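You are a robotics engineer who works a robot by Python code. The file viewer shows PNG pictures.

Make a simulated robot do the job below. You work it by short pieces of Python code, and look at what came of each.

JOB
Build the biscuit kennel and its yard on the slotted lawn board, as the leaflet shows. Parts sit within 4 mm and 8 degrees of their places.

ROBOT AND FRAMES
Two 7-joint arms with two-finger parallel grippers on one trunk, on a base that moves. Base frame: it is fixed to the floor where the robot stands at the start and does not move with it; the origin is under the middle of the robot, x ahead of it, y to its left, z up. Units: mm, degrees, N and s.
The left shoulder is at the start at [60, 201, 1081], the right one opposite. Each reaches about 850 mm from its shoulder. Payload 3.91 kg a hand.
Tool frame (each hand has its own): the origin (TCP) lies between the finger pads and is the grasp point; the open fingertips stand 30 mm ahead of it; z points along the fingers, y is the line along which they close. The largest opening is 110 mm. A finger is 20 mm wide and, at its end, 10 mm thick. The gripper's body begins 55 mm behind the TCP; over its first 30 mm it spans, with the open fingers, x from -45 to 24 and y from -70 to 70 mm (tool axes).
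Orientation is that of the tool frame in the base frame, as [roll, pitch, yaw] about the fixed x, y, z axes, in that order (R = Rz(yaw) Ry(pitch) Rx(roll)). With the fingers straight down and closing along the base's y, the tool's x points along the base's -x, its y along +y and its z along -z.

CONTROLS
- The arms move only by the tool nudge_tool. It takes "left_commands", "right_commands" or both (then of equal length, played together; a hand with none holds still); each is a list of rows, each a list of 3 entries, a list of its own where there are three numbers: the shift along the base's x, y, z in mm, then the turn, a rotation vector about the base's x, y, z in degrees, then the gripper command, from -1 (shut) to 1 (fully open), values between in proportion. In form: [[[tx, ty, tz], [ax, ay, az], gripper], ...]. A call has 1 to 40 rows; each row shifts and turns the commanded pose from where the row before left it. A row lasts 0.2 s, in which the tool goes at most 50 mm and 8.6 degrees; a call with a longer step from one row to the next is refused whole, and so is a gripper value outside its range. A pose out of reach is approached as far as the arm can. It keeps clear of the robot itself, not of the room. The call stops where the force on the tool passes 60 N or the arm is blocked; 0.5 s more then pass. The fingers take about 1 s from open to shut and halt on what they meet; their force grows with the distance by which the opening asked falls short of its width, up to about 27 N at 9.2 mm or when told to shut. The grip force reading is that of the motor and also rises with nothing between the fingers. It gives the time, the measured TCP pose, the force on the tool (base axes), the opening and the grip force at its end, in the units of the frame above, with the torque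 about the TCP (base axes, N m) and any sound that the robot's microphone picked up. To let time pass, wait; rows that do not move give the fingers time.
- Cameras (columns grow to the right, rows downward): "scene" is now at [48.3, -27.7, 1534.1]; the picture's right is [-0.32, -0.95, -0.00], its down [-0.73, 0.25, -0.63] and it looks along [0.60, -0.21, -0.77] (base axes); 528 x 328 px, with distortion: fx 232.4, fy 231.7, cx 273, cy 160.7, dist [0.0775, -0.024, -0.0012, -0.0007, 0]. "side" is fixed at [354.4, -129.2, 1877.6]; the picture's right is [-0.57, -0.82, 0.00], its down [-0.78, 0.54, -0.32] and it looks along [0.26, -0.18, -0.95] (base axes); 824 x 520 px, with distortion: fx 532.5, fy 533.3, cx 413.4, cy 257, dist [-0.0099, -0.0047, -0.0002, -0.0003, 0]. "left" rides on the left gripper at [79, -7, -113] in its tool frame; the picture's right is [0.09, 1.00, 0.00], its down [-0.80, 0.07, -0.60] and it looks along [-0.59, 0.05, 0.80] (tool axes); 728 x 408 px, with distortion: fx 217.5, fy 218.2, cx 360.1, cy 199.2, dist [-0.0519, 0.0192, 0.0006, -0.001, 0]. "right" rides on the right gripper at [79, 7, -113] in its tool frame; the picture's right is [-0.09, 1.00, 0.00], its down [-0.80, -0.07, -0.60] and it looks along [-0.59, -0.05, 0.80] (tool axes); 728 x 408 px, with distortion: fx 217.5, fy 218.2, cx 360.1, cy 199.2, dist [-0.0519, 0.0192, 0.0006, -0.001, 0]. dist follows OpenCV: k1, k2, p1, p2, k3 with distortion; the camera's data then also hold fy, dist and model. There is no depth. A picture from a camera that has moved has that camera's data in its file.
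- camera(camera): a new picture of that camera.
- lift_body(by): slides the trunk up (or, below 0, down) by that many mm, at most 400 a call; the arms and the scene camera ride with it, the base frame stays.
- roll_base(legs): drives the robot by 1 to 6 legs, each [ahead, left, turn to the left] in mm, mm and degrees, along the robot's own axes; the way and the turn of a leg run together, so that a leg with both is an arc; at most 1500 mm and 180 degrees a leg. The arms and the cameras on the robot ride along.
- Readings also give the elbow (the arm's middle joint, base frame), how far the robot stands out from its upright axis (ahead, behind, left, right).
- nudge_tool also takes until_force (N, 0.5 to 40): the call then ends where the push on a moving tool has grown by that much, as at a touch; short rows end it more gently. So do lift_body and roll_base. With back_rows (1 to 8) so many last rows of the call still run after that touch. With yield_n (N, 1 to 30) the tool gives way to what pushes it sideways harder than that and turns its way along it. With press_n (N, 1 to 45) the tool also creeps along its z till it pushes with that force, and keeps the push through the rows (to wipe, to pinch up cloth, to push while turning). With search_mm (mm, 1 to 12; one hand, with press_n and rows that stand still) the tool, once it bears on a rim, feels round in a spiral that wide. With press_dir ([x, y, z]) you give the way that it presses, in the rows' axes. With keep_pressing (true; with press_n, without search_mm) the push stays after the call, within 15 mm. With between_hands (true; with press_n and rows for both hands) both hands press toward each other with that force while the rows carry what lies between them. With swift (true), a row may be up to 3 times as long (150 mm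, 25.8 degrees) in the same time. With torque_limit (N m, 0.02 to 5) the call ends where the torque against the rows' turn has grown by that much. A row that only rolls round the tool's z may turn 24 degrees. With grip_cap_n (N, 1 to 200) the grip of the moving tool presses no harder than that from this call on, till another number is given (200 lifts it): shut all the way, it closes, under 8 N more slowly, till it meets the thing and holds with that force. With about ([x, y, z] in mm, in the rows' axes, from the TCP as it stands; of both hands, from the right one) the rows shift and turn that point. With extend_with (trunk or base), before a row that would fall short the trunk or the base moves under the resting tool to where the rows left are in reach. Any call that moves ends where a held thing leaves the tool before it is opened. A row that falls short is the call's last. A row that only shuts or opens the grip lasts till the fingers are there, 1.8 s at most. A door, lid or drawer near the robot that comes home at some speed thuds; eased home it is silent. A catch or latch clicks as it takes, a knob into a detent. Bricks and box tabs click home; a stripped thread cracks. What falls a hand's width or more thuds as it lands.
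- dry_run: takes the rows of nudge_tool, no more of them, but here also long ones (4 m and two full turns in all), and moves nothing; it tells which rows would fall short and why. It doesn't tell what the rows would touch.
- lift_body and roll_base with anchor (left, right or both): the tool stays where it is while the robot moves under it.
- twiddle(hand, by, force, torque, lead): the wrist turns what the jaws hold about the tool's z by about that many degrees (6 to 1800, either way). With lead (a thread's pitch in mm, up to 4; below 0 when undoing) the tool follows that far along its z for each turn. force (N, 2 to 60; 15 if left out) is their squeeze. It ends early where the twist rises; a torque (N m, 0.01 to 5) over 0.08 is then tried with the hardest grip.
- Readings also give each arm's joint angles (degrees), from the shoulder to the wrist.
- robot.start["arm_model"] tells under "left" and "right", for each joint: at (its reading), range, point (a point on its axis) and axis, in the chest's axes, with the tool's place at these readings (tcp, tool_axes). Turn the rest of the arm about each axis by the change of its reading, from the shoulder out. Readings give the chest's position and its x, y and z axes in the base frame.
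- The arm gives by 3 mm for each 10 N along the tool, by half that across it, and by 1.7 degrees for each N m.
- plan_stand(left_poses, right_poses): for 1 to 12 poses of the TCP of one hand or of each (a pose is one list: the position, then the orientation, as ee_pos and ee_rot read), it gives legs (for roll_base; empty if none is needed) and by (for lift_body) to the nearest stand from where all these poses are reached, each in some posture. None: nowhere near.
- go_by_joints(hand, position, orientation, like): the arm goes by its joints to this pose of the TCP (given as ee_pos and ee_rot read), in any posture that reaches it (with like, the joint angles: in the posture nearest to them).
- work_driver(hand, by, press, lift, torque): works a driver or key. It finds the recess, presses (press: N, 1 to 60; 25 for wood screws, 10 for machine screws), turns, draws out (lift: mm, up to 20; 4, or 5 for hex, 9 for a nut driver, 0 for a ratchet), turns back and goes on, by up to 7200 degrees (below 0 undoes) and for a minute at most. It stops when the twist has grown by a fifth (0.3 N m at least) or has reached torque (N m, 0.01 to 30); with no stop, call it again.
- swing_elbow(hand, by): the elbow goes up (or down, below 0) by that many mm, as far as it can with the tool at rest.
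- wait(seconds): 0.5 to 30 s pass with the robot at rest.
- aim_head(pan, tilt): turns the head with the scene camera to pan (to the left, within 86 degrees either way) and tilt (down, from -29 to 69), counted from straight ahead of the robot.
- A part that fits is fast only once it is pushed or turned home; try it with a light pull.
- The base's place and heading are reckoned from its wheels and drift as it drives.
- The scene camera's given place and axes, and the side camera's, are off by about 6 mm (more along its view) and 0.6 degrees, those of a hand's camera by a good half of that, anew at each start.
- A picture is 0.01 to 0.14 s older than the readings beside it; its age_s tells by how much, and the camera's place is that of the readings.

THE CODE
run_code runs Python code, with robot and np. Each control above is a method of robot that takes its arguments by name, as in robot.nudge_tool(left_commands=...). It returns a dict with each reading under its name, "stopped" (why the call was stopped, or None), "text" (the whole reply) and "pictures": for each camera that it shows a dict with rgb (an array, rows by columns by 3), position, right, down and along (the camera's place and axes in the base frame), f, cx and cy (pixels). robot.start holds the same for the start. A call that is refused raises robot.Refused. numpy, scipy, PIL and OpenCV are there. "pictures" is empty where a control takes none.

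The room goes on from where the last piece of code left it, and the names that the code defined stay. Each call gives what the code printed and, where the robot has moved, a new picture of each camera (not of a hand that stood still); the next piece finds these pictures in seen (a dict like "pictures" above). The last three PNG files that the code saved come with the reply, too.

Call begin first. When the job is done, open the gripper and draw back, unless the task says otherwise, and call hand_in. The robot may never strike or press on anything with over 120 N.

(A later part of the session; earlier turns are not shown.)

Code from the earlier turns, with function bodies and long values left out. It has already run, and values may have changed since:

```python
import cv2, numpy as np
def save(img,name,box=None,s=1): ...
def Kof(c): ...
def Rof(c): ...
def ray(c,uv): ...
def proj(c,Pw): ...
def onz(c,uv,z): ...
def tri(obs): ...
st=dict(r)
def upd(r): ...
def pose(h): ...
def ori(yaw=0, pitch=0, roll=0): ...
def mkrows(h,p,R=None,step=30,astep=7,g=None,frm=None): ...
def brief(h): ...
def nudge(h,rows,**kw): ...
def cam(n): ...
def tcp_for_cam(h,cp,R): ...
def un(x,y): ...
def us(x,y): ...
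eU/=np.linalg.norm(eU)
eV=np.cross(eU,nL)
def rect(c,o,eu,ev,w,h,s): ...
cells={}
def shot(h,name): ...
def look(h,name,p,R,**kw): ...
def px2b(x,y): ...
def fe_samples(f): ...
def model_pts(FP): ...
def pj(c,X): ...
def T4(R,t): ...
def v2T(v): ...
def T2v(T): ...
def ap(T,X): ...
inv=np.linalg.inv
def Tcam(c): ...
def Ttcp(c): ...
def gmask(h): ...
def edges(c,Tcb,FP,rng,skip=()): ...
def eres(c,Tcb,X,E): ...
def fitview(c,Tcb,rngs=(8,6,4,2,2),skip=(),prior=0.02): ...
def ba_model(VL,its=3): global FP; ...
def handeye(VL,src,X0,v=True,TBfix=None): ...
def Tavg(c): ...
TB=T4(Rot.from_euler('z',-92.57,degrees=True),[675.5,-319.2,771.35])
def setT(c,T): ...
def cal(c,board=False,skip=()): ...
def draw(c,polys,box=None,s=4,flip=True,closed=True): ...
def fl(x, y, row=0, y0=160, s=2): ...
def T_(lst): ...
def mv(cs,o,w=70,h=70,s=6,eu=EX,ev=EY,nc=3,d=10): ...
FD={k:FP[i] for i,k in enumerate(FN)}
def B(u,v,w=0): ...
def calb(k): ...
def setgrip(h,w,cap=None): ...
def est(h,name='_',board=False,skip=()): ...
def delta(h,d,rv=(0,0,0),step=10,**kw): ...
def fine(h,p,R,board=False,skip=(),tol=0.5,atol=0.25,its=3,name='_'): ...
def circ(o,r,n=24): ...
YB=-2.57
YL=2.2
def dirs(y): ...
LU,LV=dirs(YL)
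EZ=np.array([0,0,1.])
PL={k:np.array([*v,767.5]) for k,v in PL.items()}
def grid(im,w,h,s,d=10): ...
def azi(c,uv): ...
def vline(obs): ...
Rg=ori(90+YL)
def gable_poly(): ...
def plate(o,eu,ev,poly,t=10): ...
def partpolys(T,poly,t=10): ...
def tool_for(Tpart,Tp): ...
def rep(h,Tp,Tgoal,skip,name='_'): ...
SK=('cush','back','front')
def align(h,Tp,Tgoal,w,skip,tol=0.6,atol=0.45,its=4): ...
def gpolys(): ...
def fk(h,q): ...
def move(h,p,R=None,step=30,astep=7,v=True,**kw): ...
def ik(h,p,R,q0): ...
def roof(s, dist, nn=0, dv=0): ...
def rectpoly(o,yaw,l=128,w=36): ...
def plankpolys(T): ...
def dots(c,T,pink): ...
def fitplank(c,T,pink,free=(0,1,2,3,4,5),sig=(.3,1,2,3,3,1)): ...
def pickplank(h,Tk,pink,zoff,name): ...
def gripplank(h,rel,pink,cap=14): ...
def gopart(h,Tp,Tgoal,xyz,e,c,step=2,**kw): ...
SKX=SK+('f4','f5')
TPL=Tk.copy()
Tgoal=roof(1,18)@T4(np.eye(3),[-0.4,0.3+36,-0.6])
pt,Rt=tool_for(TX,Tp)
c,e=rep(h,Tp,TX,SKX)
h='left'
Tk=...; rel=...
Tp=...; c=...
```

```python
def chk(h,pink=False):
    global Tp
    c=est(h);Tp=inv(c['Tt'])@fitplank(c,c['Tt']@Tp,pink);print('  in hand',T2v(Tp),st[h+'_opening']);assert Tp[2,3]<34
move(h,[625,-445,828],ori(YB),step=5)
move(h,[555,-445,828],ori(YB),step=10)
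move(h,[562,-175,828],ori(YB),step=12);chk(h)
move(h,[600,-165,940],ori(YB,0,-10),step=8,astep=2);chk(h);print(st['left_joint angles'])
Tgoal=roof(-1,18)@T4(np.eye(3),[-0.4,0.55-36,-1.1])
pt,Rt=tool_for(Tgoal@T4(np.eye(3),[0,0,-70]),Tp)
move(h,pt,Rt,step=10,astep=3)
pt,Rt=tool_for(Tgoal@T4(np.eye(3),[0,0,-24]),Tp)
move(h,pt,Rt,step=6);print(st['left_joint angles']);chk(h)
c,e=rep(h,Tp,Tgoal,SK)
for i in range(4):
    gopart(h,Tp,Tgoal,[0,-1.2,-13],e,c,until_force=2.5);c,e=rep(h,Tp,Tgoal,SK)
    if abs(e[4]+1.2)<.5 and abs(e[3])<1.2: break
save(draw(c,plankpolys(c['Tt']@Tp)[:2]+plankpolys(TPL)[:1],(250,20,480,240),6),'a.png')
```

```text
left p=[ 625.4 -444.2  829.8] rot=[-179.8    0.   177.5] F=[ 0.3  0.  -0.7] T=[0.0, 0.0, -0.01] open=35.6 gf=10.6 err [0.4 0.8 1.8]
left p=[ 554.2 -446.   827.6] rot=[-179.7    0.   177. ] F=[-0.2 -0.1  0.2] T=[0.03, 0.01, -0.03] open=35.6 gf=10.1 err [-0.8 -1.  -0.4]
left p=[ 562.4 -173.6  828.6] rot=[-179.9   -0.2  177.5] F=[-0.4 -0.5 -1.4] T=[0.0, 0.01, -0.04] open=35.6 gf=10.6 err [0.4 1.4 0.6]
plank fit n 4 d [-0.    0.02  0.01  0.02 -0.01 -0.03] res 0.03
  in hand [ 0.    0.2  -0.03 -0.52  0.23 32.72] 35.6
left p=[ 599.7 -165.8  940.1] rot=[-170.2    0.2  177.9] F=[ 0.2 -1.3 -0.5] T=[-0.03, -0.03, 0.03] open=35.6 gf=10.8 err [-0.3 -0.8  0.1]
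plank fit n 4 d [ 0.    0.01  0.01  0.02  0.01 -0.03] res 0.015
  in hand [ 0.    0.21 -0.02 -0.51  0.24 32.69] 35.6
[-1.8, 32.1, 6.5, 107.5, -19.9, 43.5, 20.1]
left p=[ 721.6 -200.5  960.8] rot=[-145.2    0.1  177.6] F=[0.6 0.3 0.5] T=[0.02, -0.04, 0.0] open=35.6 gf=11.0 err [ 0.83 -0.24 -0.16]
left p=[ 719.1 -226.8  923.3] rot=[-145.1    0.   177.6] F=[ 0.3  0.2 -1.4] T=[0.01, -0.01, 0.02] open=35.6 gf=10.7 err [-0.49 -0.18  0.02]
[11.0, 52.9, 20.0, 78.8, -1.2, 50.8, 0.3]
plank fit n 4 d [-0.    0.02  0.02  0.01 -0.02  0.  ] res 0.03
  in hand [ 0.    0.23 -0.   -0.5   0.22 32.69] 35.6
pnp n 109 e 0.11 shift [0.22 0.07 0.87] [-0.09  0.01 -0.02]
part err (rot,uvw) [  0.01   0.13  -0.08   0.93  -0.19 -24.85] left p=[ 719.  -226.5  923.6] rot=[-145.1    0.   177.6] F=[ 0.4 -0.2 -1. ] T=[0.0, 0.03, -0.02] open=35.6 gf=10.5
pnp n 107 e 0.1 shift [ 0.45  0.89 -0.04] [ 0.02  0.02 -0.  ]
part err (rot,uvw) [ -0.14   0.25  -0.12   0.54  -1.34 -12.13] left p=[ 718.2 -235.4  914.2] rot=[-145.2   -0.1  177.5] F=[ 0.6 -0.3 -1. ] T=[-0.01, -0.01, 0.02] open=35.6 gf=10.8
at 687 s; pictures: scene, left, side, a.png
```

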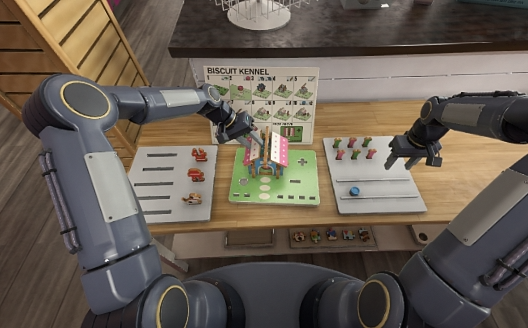

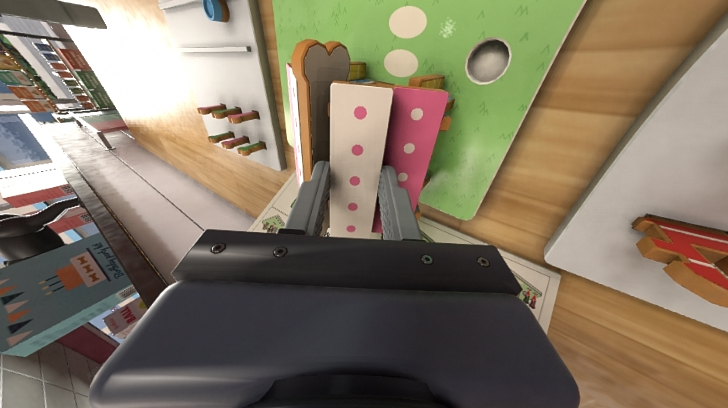

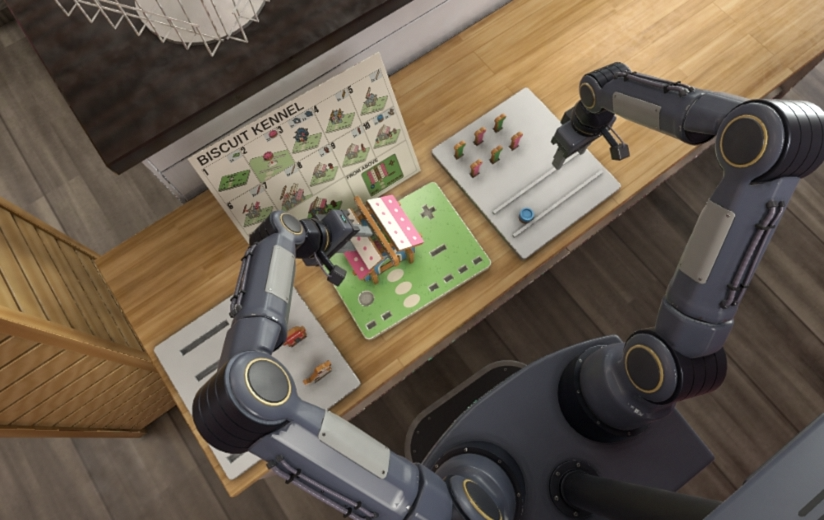

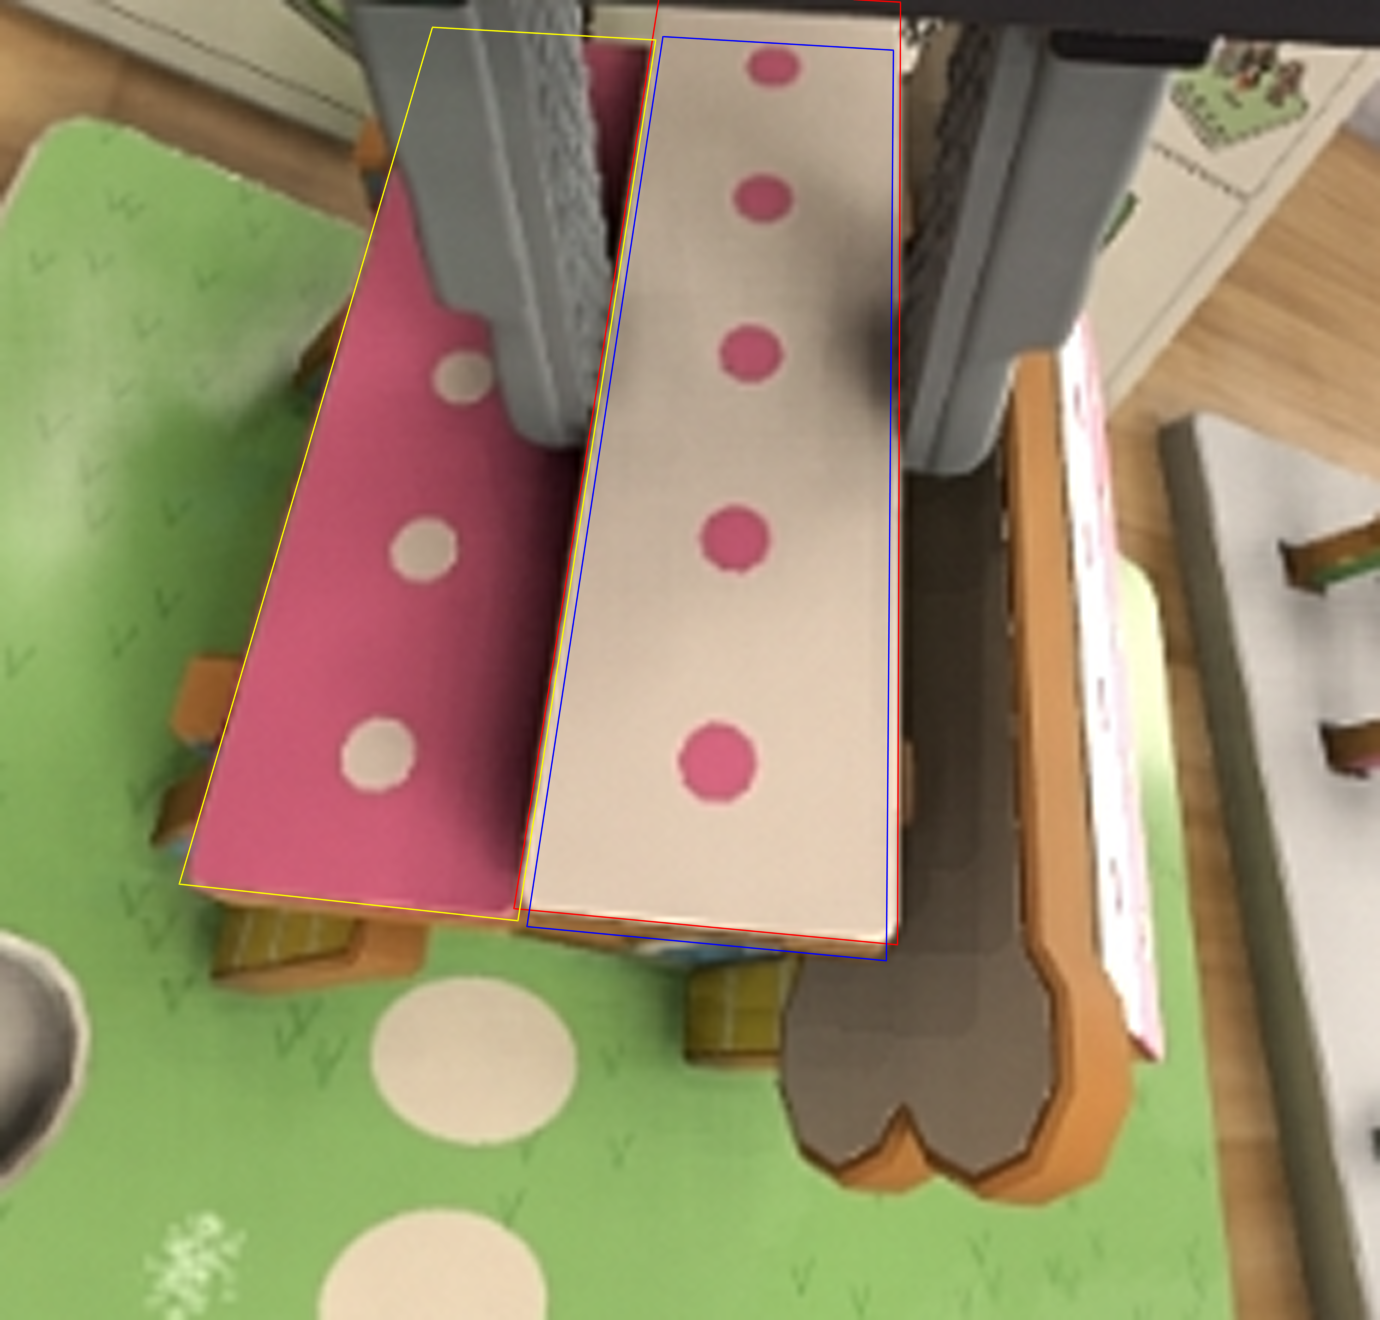

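```python
gopart(h,Tp,Tgoal,[0,-1.2,-7.5],e,c,step=1,until_force=2.0);c,e=rep(h,Tp,Tgoal,SK)
if e[5]<-8.3:
    gopart(h,Tp,Tgoal,[0,-1.2,-7.3],e,c,step=.5,until_force=2.0);c,e=rep(h,Tp,Tgoal,SK)
Tk=fitplank(c,c['Tt']@Tp,False);print(T2v(inv(Tgoal)@Tk),T2v(inv(c['Tt'])@Tk))
```

```text
pnp n 104 e 0.09 shift [ 0.87 -0.29  0.03] [ 0.01  0.01 -0.07]
part err (rot,uvw) [-0.08  0.19 -0.11 -0.37 -1.06 -7.61] left p=[ 718.8 -236.4  910.7] rot=[-145.     0.   177.6] F=[-0.1  0.5 -1. ] T=[0.02, 0.01, 0.0] open=35.6 gf=10.4
plank fit n 4 d [ 0.   -0.   -0.02  0.01  0.   -0.01] res 0.03
[-0.08  0.19 -0.13 -0.36 -1.06 -7.62] [ 0.    0.23 -0.02 -0.49  0.22 32.67]
at 689 s; pictures: scene, left, side
```

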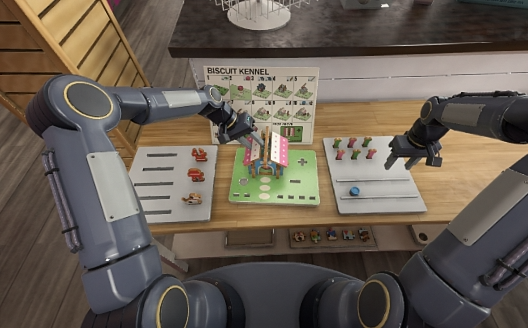

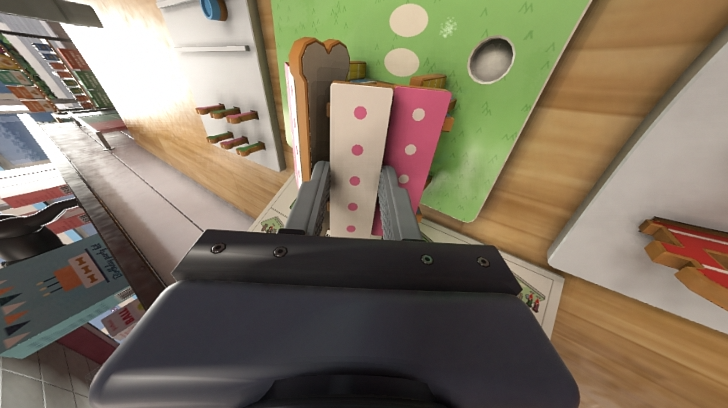

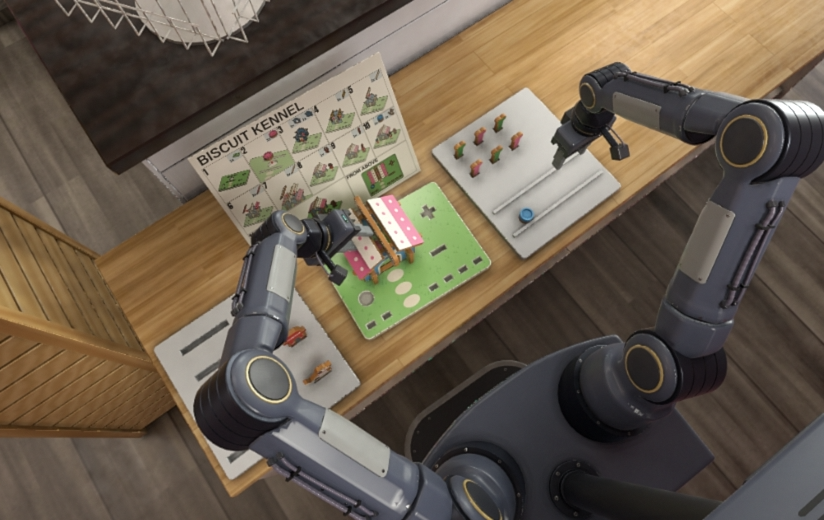

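```python
r=setgrip(h,39.8);print(brief(h))
delta(h,-Tgoal[:3,2]*42,step=6)
setgrip(h,110)
c=est(h,'wl',True,SK);Tk=fitplank(c,Tgoal,False);print('white',T2v(inv(roof(-1,54))@Tk));TWL=Tk.copy()
TPL=fitplank(c,TPL,True);print('pink',T2v(inv(roof(-1,18))@TPL))
save(draw(c,plankpolys(Tk)[:1]+plankpolys(TPL)[:1],(250,20,480,240),6),'a.png')
move(h,[690,-90,970],ori(YB,0,-10),step=20)
look(h,'H0',(690,-35,890),ori(YL,22));print(st['left_joint angles'])
look(h,'H1',(610,-35,885),ori(YL,15));print(st['left_joint angles'])
cs=[cal('H0'),cal('H1'),cal('W0'),cal('W1')]
save(np.vstack([mv(cs,PL[k]-5*LV+[0,0,28],80,80,4.5,LU,EZ,nc=4) for k in('hA','hB','dog')]),'b.png')
```

```text
left p=[ 719.  -237.5  910.6] rot=[-145.2    0.   177. ] F=[ 0.2  0.8 -0.8] T=[-0.01, -0.04, -0.04] open=39.5 gf=0.1
pnp n 107 e 0.09 shift [ 0.21 -0.24  0.06] [-0.07 -0.01  0.04]
plank fit n 5 d [ 0.    0.   -0.04 -1.43  0.32 -0.11] res 0.075
white [ 0.    0.   -0.04 -1.83  0.87 -1.21]
plank fit n 5 d [ 0.    0.2   0.09  0.27  0.28 -0.05] res 0.075
pink [-0.13 -0.    0.02 -0.38  0.85 -1.21]
left p=[690.1 -89.7 971. ] rot=[-169.8    0.   177.5] F=[-0.4 -0.5 -0.1] T=[0.03, 0.0, 0.02] open=109.9 gf=0.0 err [0.1 0.3 1. ]
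[0.6, 37.7, -11.4, 104.9, -36.6, 15.4, 23.8]
[-1.4, 32.0, -14.2, 116.4, -37.0, 16.7, 24.4]
at 698 s; pictures: scene, left, side, a.png, b.png
```

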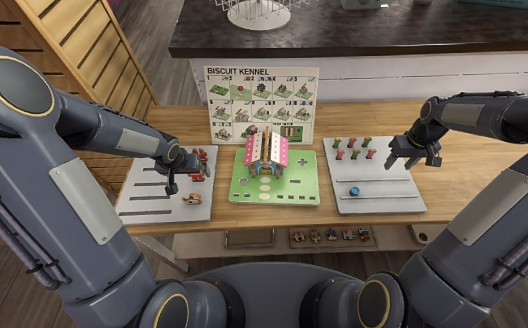

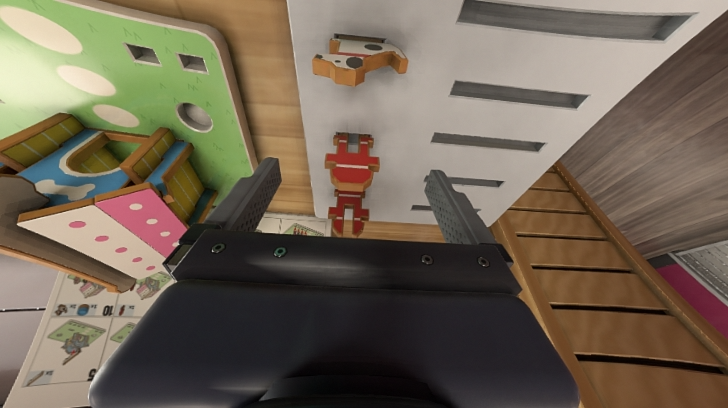

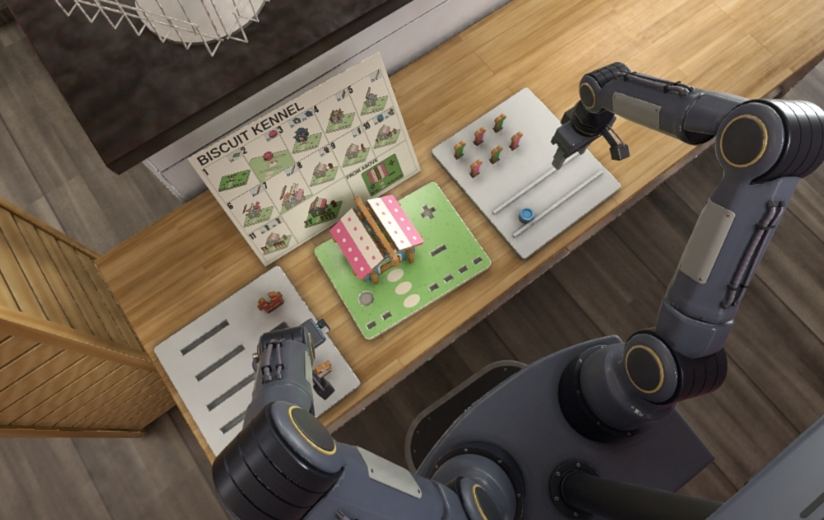

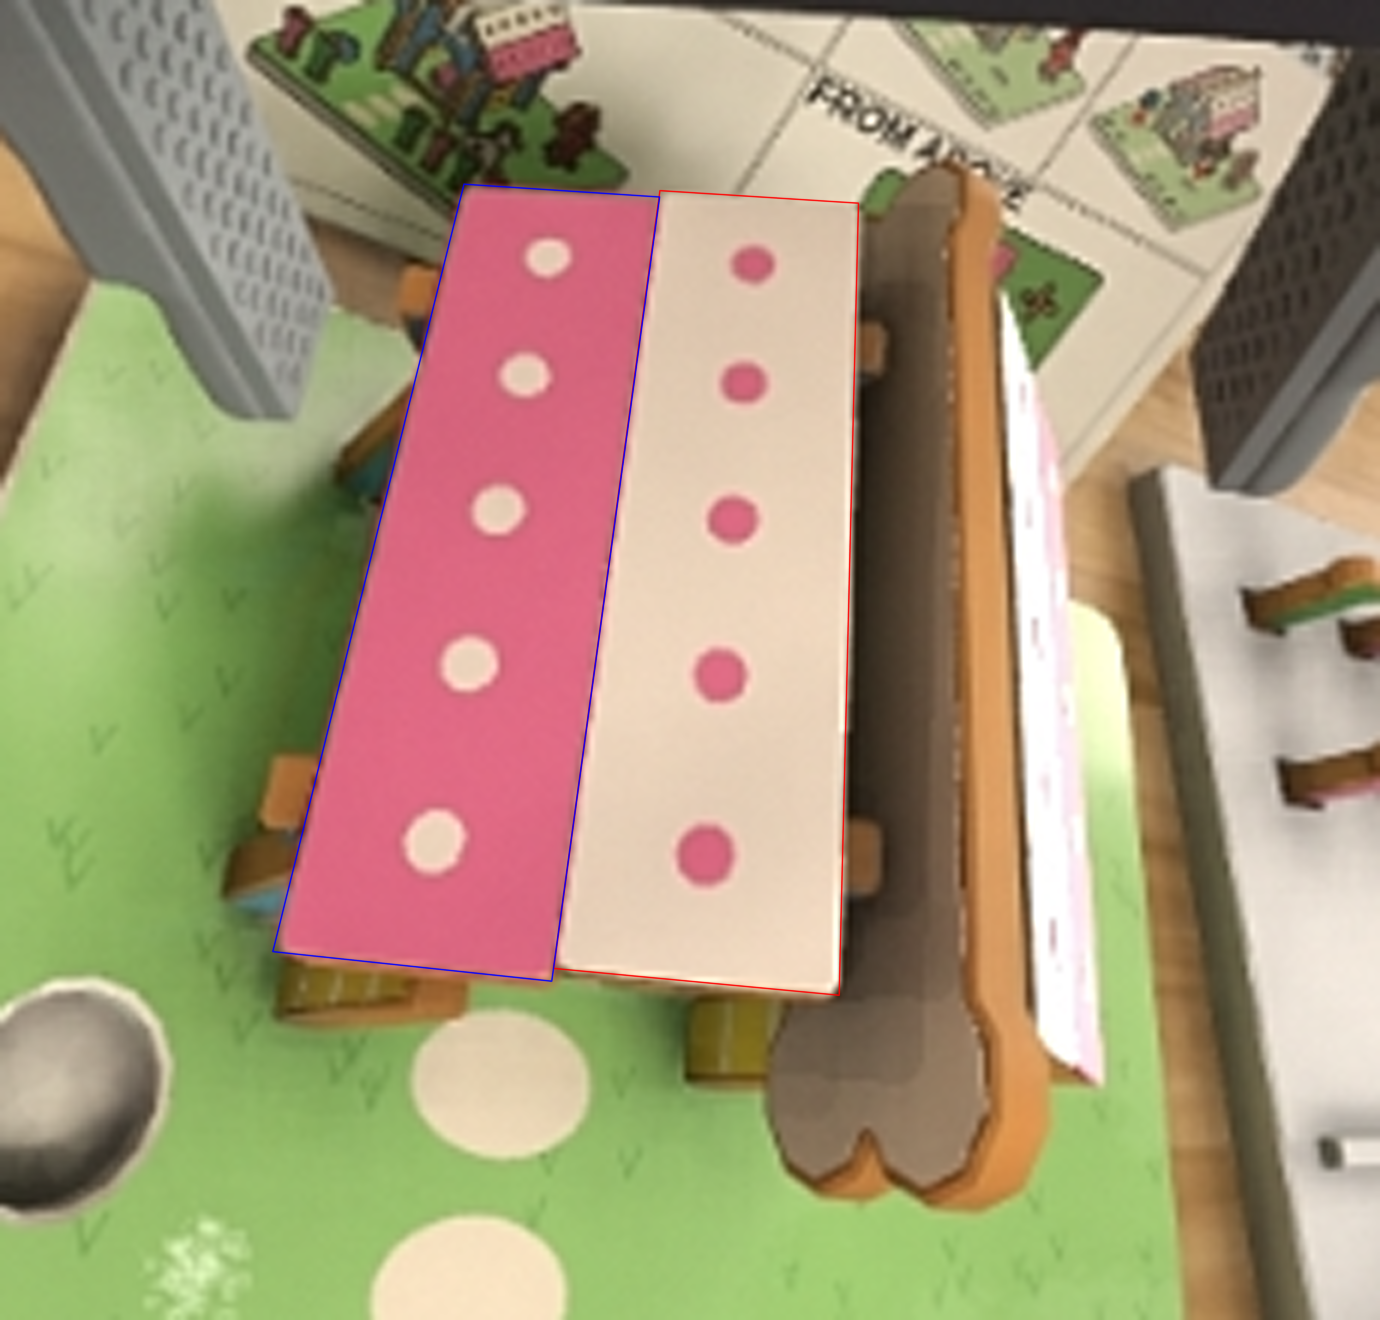

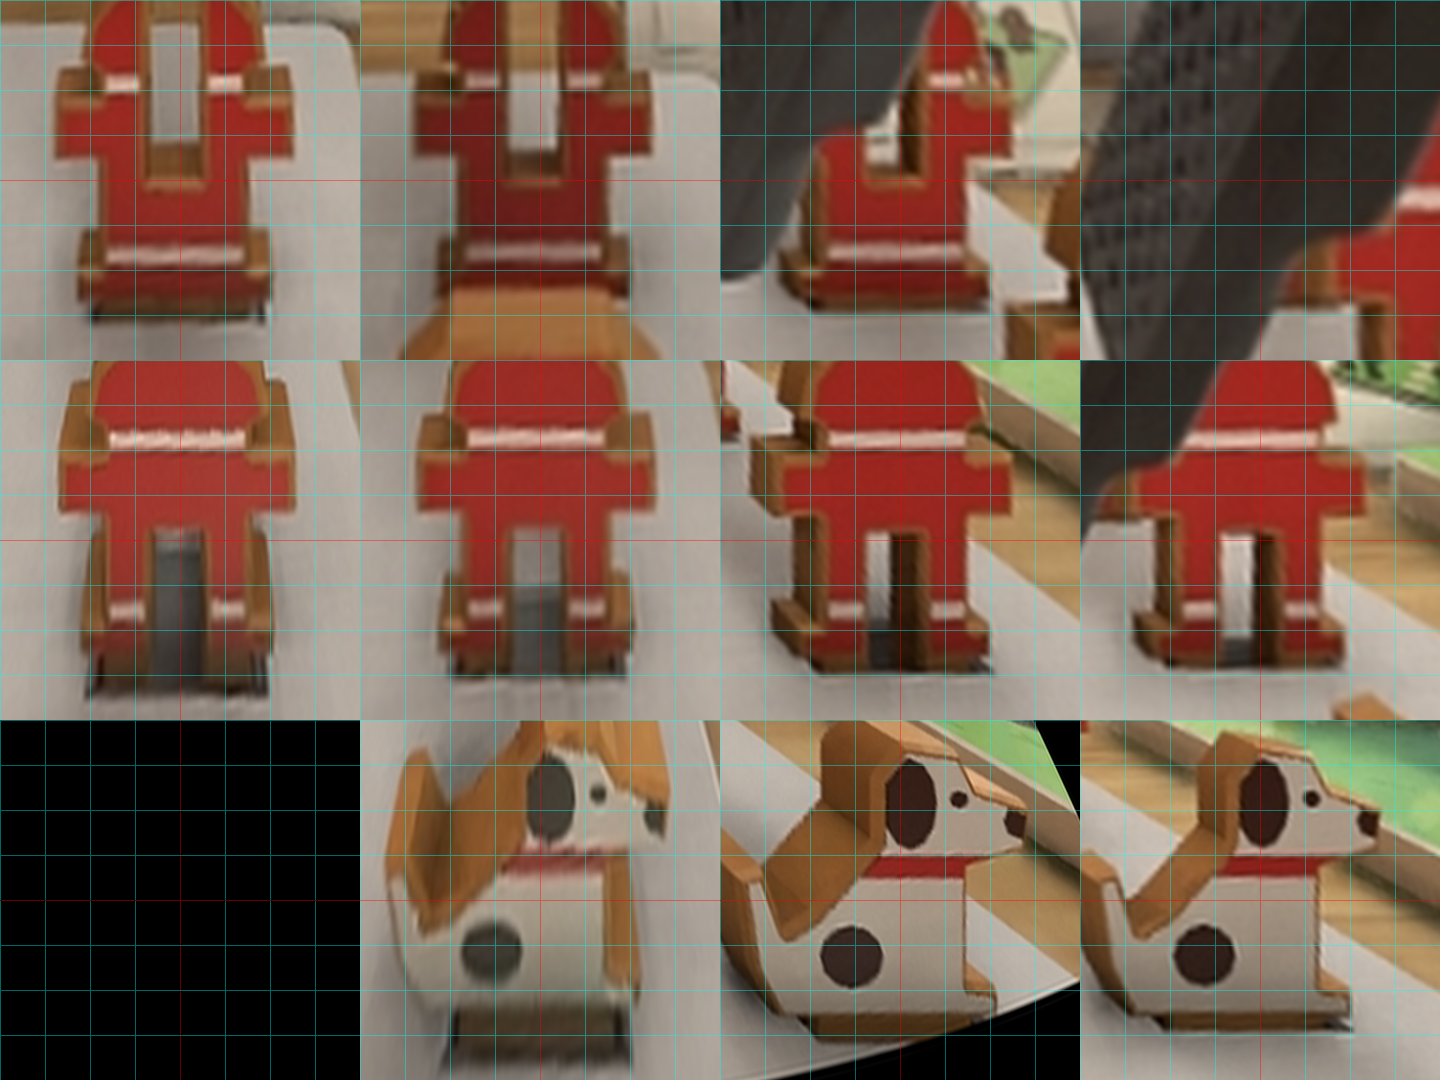

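```python
save(np.hstack([mv([cal('H0')],PL['hA']-5*LV+[0,0,36],70,90,7,LU,EZ,nc=1),mv([cal('H1')],PL['hB']-5*LV+[0,0,36],70,90,7,LU,EZ,nc=1),mv([cal('W1')],PL['dog']-5*LV+[0,0,36],90,90,7,LU,EZ,nc=1)]),'a.png')
save(np.hstack([rect(*cells['8'],eU,eV,100,90,8),rect(cells['910'][0],cells['910'][1]-40*eU,eU,eV,100,90,8)]),'b.png')
```

```text
at 698 s; pictures: a.png, b.png
```

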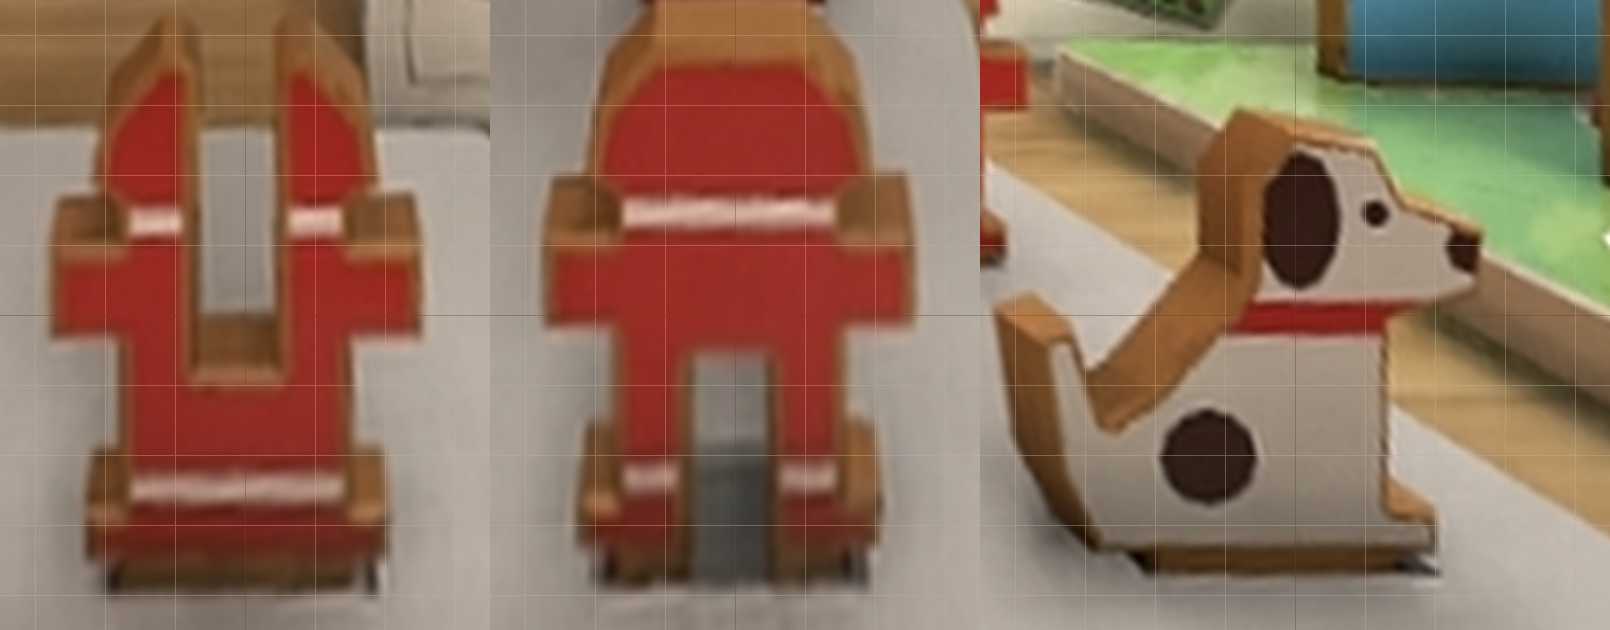

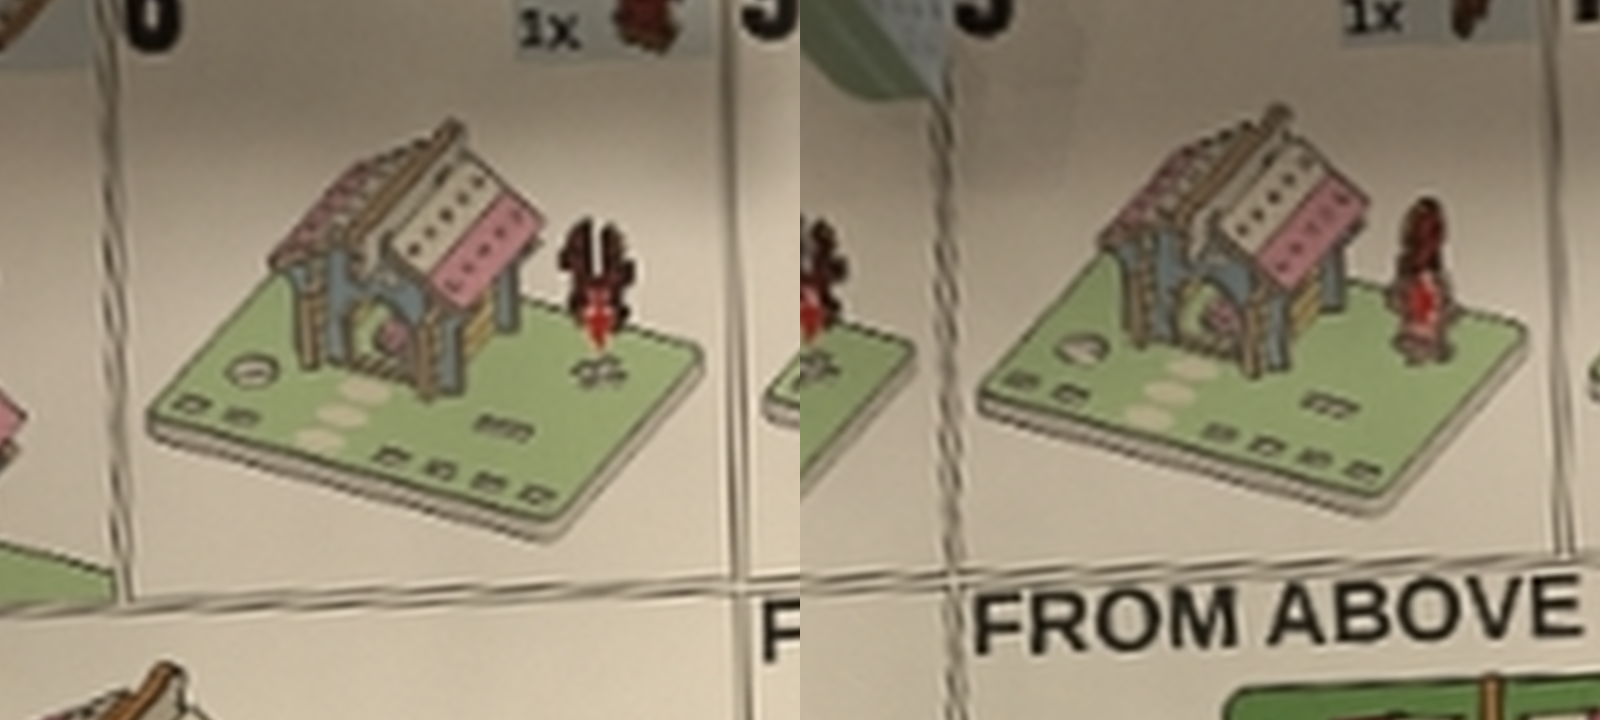

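```python
half=[(0,-12),(16.5,-12),(16.5,2.5),(21,2.5),(21,8.5),(16,8.5),(16,33),(26.5,33),(26.5,45.5),(16,45.5),(16,51),(19.5,54),(17.5,63),(10,72),(6,72),(6,28),(0,28)]
HA=np.array(half+[(-a,b) for a,b in half[::-1]],float)
half=[(0,30),(6,30),(6,-12),(16.5,-12),(16.5,2.5),(21,2.5),(21,8.5),(16,8.5),(16,33),(26.5,33),(26.5,45.5),(16,45.5),(16,51),(19.5,54),(17.5,63),(10,72),(0,72)]
HB=np.array(half+[(-a,b) for a,b in half[::-1]],float)
move(h,[660,-35,930],ori(30,5));setgrip(h,36)
pg=PL['hA']-1.1*LU+0.5*LV
move(h,pg+[0,0,150],Rg)
move(h,pg+[0,0,112],Rg,step=10)
c=fine(h,pg+[0,0,112],Rg,tol=.7,atol=.5,its=1,name='ha0')
print(brief(h),st['left_joint angles'])
save(draw(c,plate(pg,LU,LV,HA),(310,80,410,220),8),'a.png')
```

```text
left p=[661.5 -35.1 930.9] rot=[ 179.6    5.1 -150.1] F=[ 0.  -0.4 -0.4] T=[0.01, 0.0, -0.03] open=109.9 gf=0.0 err [ 1.5 -0.1  0.9]
left p=[740.3 -32.2 917.2] rot=[-179.8   -0.3  -87.7] F=[ 0.   0.5 -0.2] T=[-0.03, 0.0, 0.03] open=35.7 gf=0.1 err [ 0.14  0.08 -0.3 ]
left p=[741.  -31.7 879.7] rot=[-179.7    0.3  -87.8] F=[-0.6 -0.9  1.3] T=[0.02, 0.01, -0.01] open=35.7 gf=0.1 err [0.84 0.58 0.2 ]
  fine err [0.54 0.29 0.03] [ 0.33 -0.25 -0.04]
left p=[740.9 -32.  879.5] rot=[-179.7    0.3  -87.8] F=[ 0.  -0.8  0.2] T=[0.01, 0.0, -0.02] open=35.7 gf=0.1 [-5.1, 53.7, -21.9, 73.0, -3.3, 52.0, 86.6]
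at 709 s; pictures: scene, left, side, a.png
```

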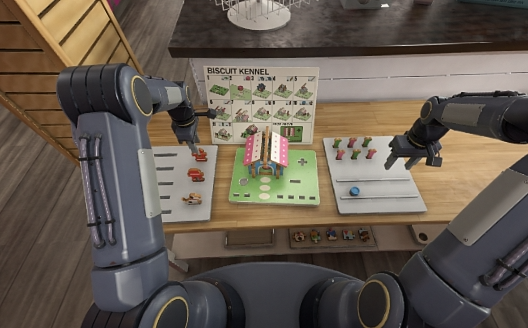

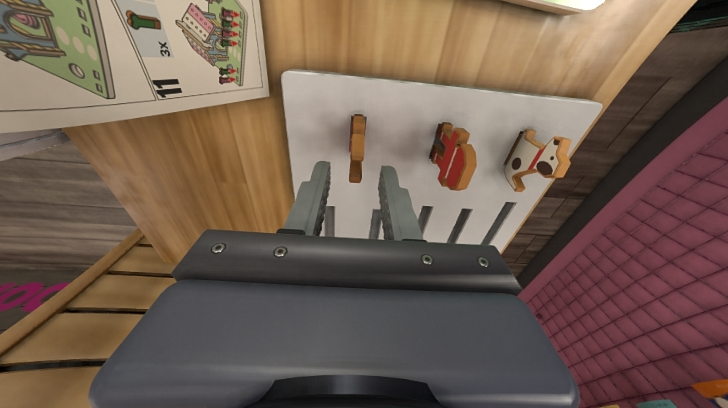

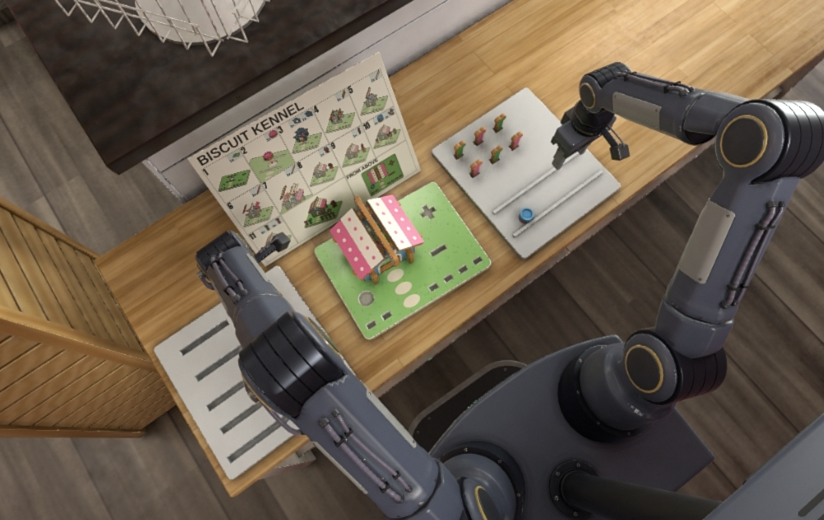

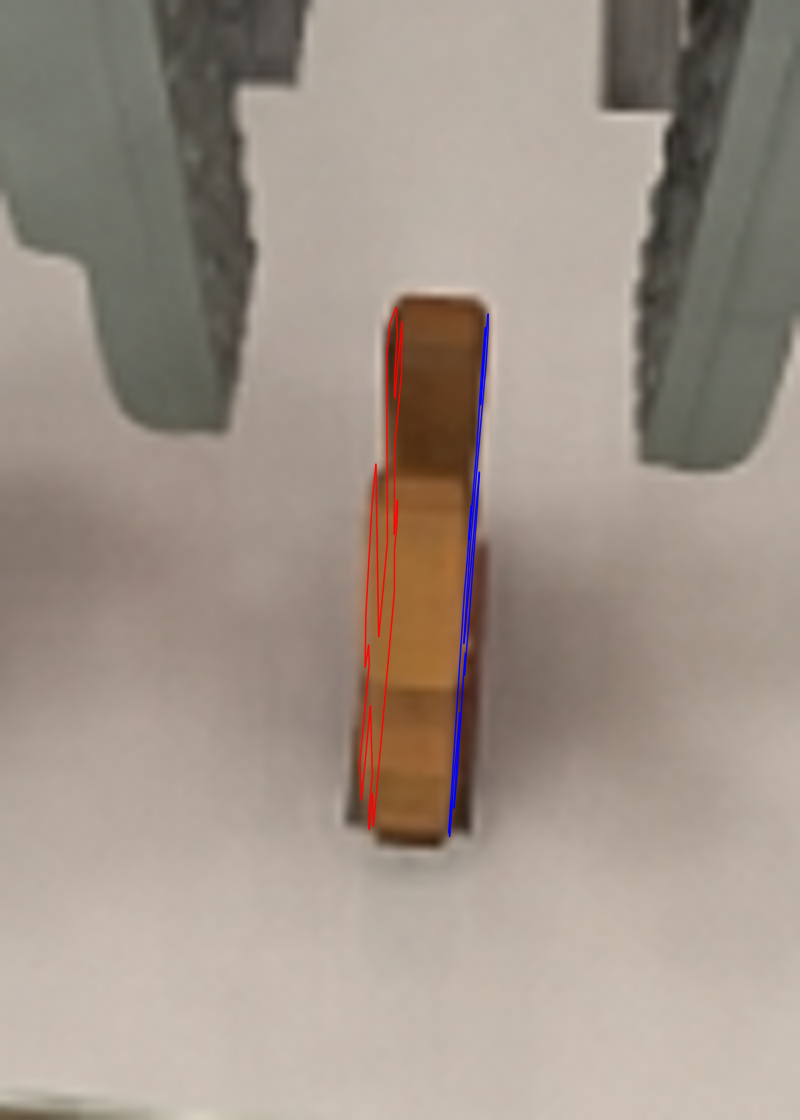

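```python
r=delta(h,[-0.5,-0.3,-68],step=4,until_force=5);print(brief(h))
setgrip(h,0,cap=16);c=est(h,'hagrip');print(brief(h),c['Tt'][:3,3]-pg)
TG=c['Tt'].copy()
r=delta(h,[0,0,25],step=3,until_force=8);print(brief(h))
r=delta(h,[0,0,15],step=5);c=est(h,'haup');print(brief(h))
Tp2=inv(TG)@T4(np.c_[LU,LV,EZ],pg);print(Tp2)
Tp=T4(np.diag([1.,-1,-1]),[Tp2[0,3],0,Tp2[2,3]])
save(draw(c,partpolys(c['Tt']@Tp,HA),(310,100,410,240),7),'a.png')
move(h,[730,-35,995],Rg,step=15)
Tgoal=TB@T4(np.eye(3),[FD['cross'][0],FD['cross'][1],0])
pt,Rt=tool_for(Tgoal,Tp)
print(robot.dry_run(left_commands=mkrows(h,[pt[0],pt[1],995],Rt,step=100)+[[[0,0,pt[2]-995],[0,0,0],-1]])['text'])
move(h,[pt[0],pt[1],995],Rt,step=20)
move(h,pt+[0,0,26],Rt,step=10);print(st['left_joint angles'],st['left_elbow'])
SKH=SK+('cross',)
c,e=align(h,Tp,Tgoal,18,SKH)
def slotpoly(k):
    u,v,a,b=FD[k]
    if k=='cross': q=[(a,b),(b,b),(b,a),(-b,a),(-b,b),(-a,b),(-a,-b),(-b,-b),(-b,-a),(b,-a),(b,-b),(a,-b)]
    else: q=[(a,b),(-a,b),(-a,-b),(a,-b)]
    return ap(TB,[[u+x,v+y,0] for x,y in q])
save(draw(c,partpolys(c['Tt']@Tp,HA)+[slotpoly('cross')],(310,100,410,240),7),'b.png')
```

```text
left p=[739.8 -31.  811.2] rot=[-179.7    0.3  -87.8] F=[-0.6  0.3 -0.1] T=[0.0, -0.04, -0.01] open=35.7 gf=0.0
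left p=[738.8 -31.9 811.3] rot=[180.    0.5 -87.9] F=[ 0.4 -0.8 -0.6] T=[0.03, 0.0, 0.0] open=10.1 gf=16.4 [-1.23 -0.37 43.82]
left p=[738.8 -32.6 836.2] rot=[180.    0.5 -87.9] F=[ 0.2 -0.8 -1.1] T=[0.03, -0.01, 0.02] open=10.1 gf=16.7
left p=[741.  -31.9 852. ] rot=[180.    0.5 -87.9] F=[-0.1  0.7 -0.2] T=[-0.02, 0.01, 0.01] open=10.1 gf=17.0
[[ 1.   -0.   -0.01  0.04]
 [-0.   -1.   -0.   -1.24]
 [-0.01  0.   -1.   43.82]
 [ 0.    0.    0.    1.  ]]
left p=[728.8 -35.4 994.5] rot=[-180.     0.   -87.8] F=[-0.1  1.1 -0.2] T=[-0.01, -0.05, -0.02] open=10.1 gf=16.2 err [-1.2 -0.4 -0.5]
every row is in reach
left p=[ 731.4 -429.5  994.4] rot=[-179.9   -0.2  -92.4] F=[-0.5  0.4 -0.6] T=[0.02, -0.01, 0.02] open=10.1 gf=16.7 err [ 0.27 -3.   -0.6 ]
left p=[ 729.9 -424.7  841.5] rot=[180.   -0.2 -92.4] F=[ 0.1  0.3 -0.9] T=[-0.04, 0.02, -0.02] open=10.1 gf=16.1 err [-1.23  1.8   0.33]
[-35.6, 83.2, -17.0, 44.1, 0.2, 63.7, 119.7] [491.9, -273.7, 1182.7]
pnp n 67 e 0.09 shift [ 0.94  0.77 -1.37] [ 0.01  0.17 -0.04]
part err (rot,uvw) [-0.14 -0.22  0.13 -2.12 -0.25 24.1 ] left p=[ 730.  -424.5  841.4] rot=[180.   -0.2 -92.4] F=[ 1.2 -0.8  0.8] T=[-0.01, -0.01, 0.02] open=10.1 gf=16.3
pnp n 66 e 0.12 shift [ 0.41  0.41 -1.13] [-0.1   0.19  0.03]
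part err (rot,uvw) [-0.33  0.04 -0.04 -0.77  0.25 18.63] left p=[ 731.7 -425.8  835. ] rot=[179.9   0.2 -92.6] F=[-0.3  0.1 -1.2] T=[0.0, 0.0, 0.02] open=10.1 gf=16.5
pnp n 66 e 0.12 shift [ 0.26  0.27 -1.33] [-0.06  0.26  0.16]
part err (rot,uvw) [ 0.06  0.18 -0.01 -0.09  0.14 18.15] left p=[ 731.5 -427.4  834.3] rot=[-179.7    0.2  -92.8] F=[ 0.5  0.6 -1. ] T=[-0.02, 0.01, 0.0] open=10.1 gf=16.1
at 732 s; pictures: scene, left, side, a.png, b.png
```

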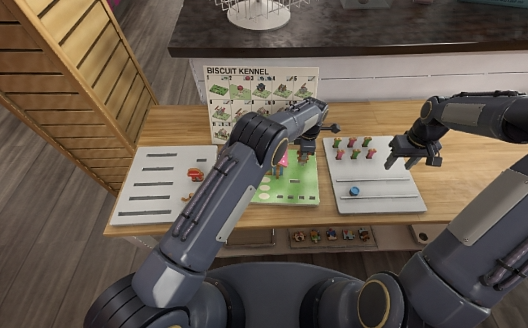

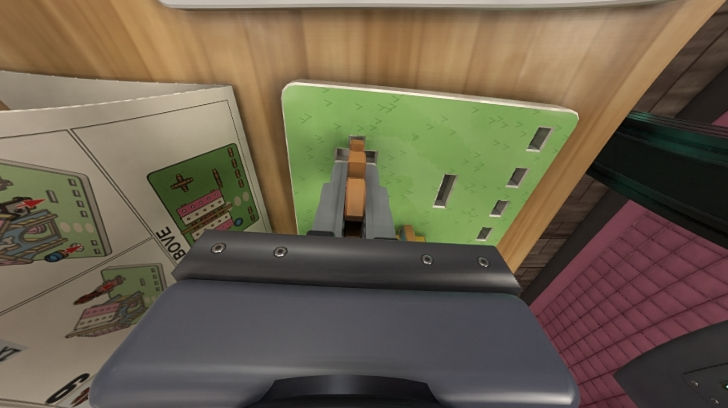

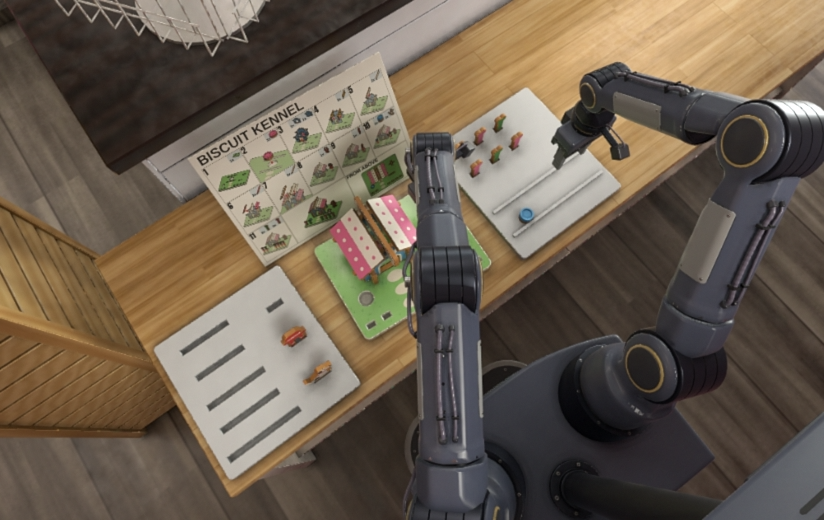

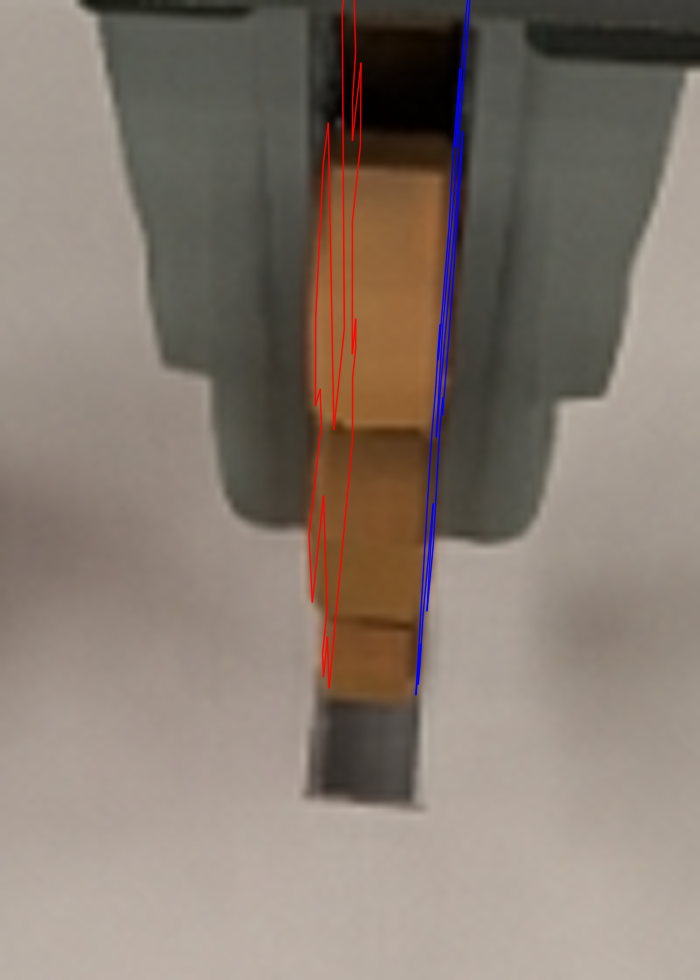

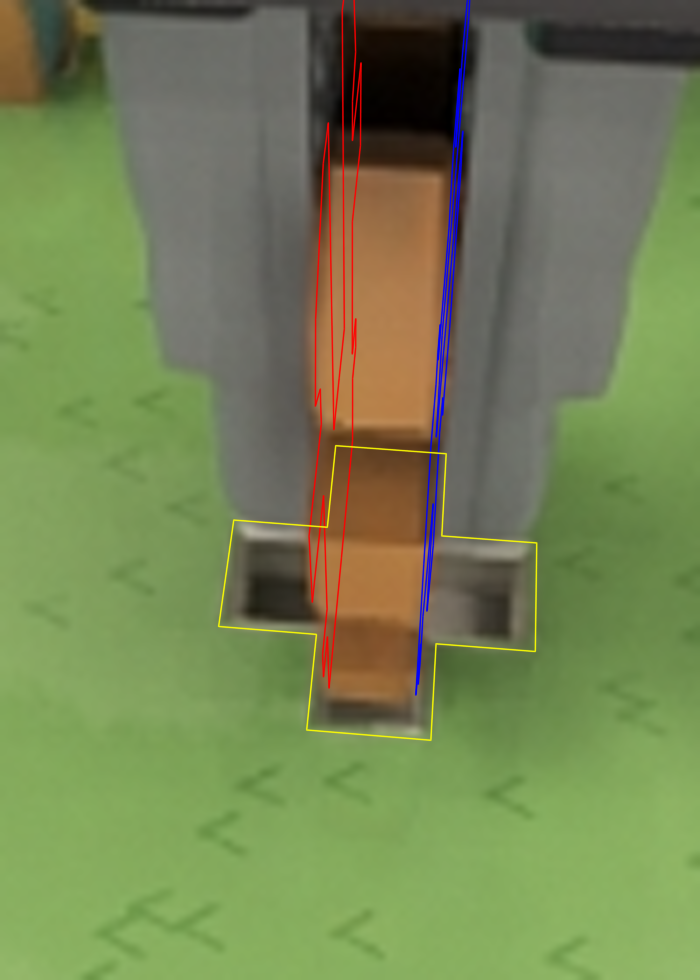

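```python
r=delta(h,[0,0,-e[5]-4.5],step=1.5,until_force=3.5)
c,e=rep(h,Tp,Tgoal,SKH)
save(draw(c,partpolys(c['Tt']@Tp,HA)+[slotpoly('cross')],(310,100,410,240),7),'b.png')
```

```text
STOPPED: stopped in row 10 (left hand): the force on the tool changed by as much as was asked; the commanded pose now lies on the row's line, as far along as the tool got
pnp n 66 e 0.13 shift [ 1.48  0.3  -1.12] [-0.01  0.28  0.12]
part err (rot,uvw) [ 0.08  0.16 -0.01 -0.16 -0.34  8.04] left p=[ 729.7 -426.6  823.3] rot=[-179.7    0.1  -92.7] F=[1.3 0.2 0.3] T=[-0.02, -0.1, 0.01] open=10.1 gf=16.8
at 736 s; pictures: scene, left, side, b.png
```

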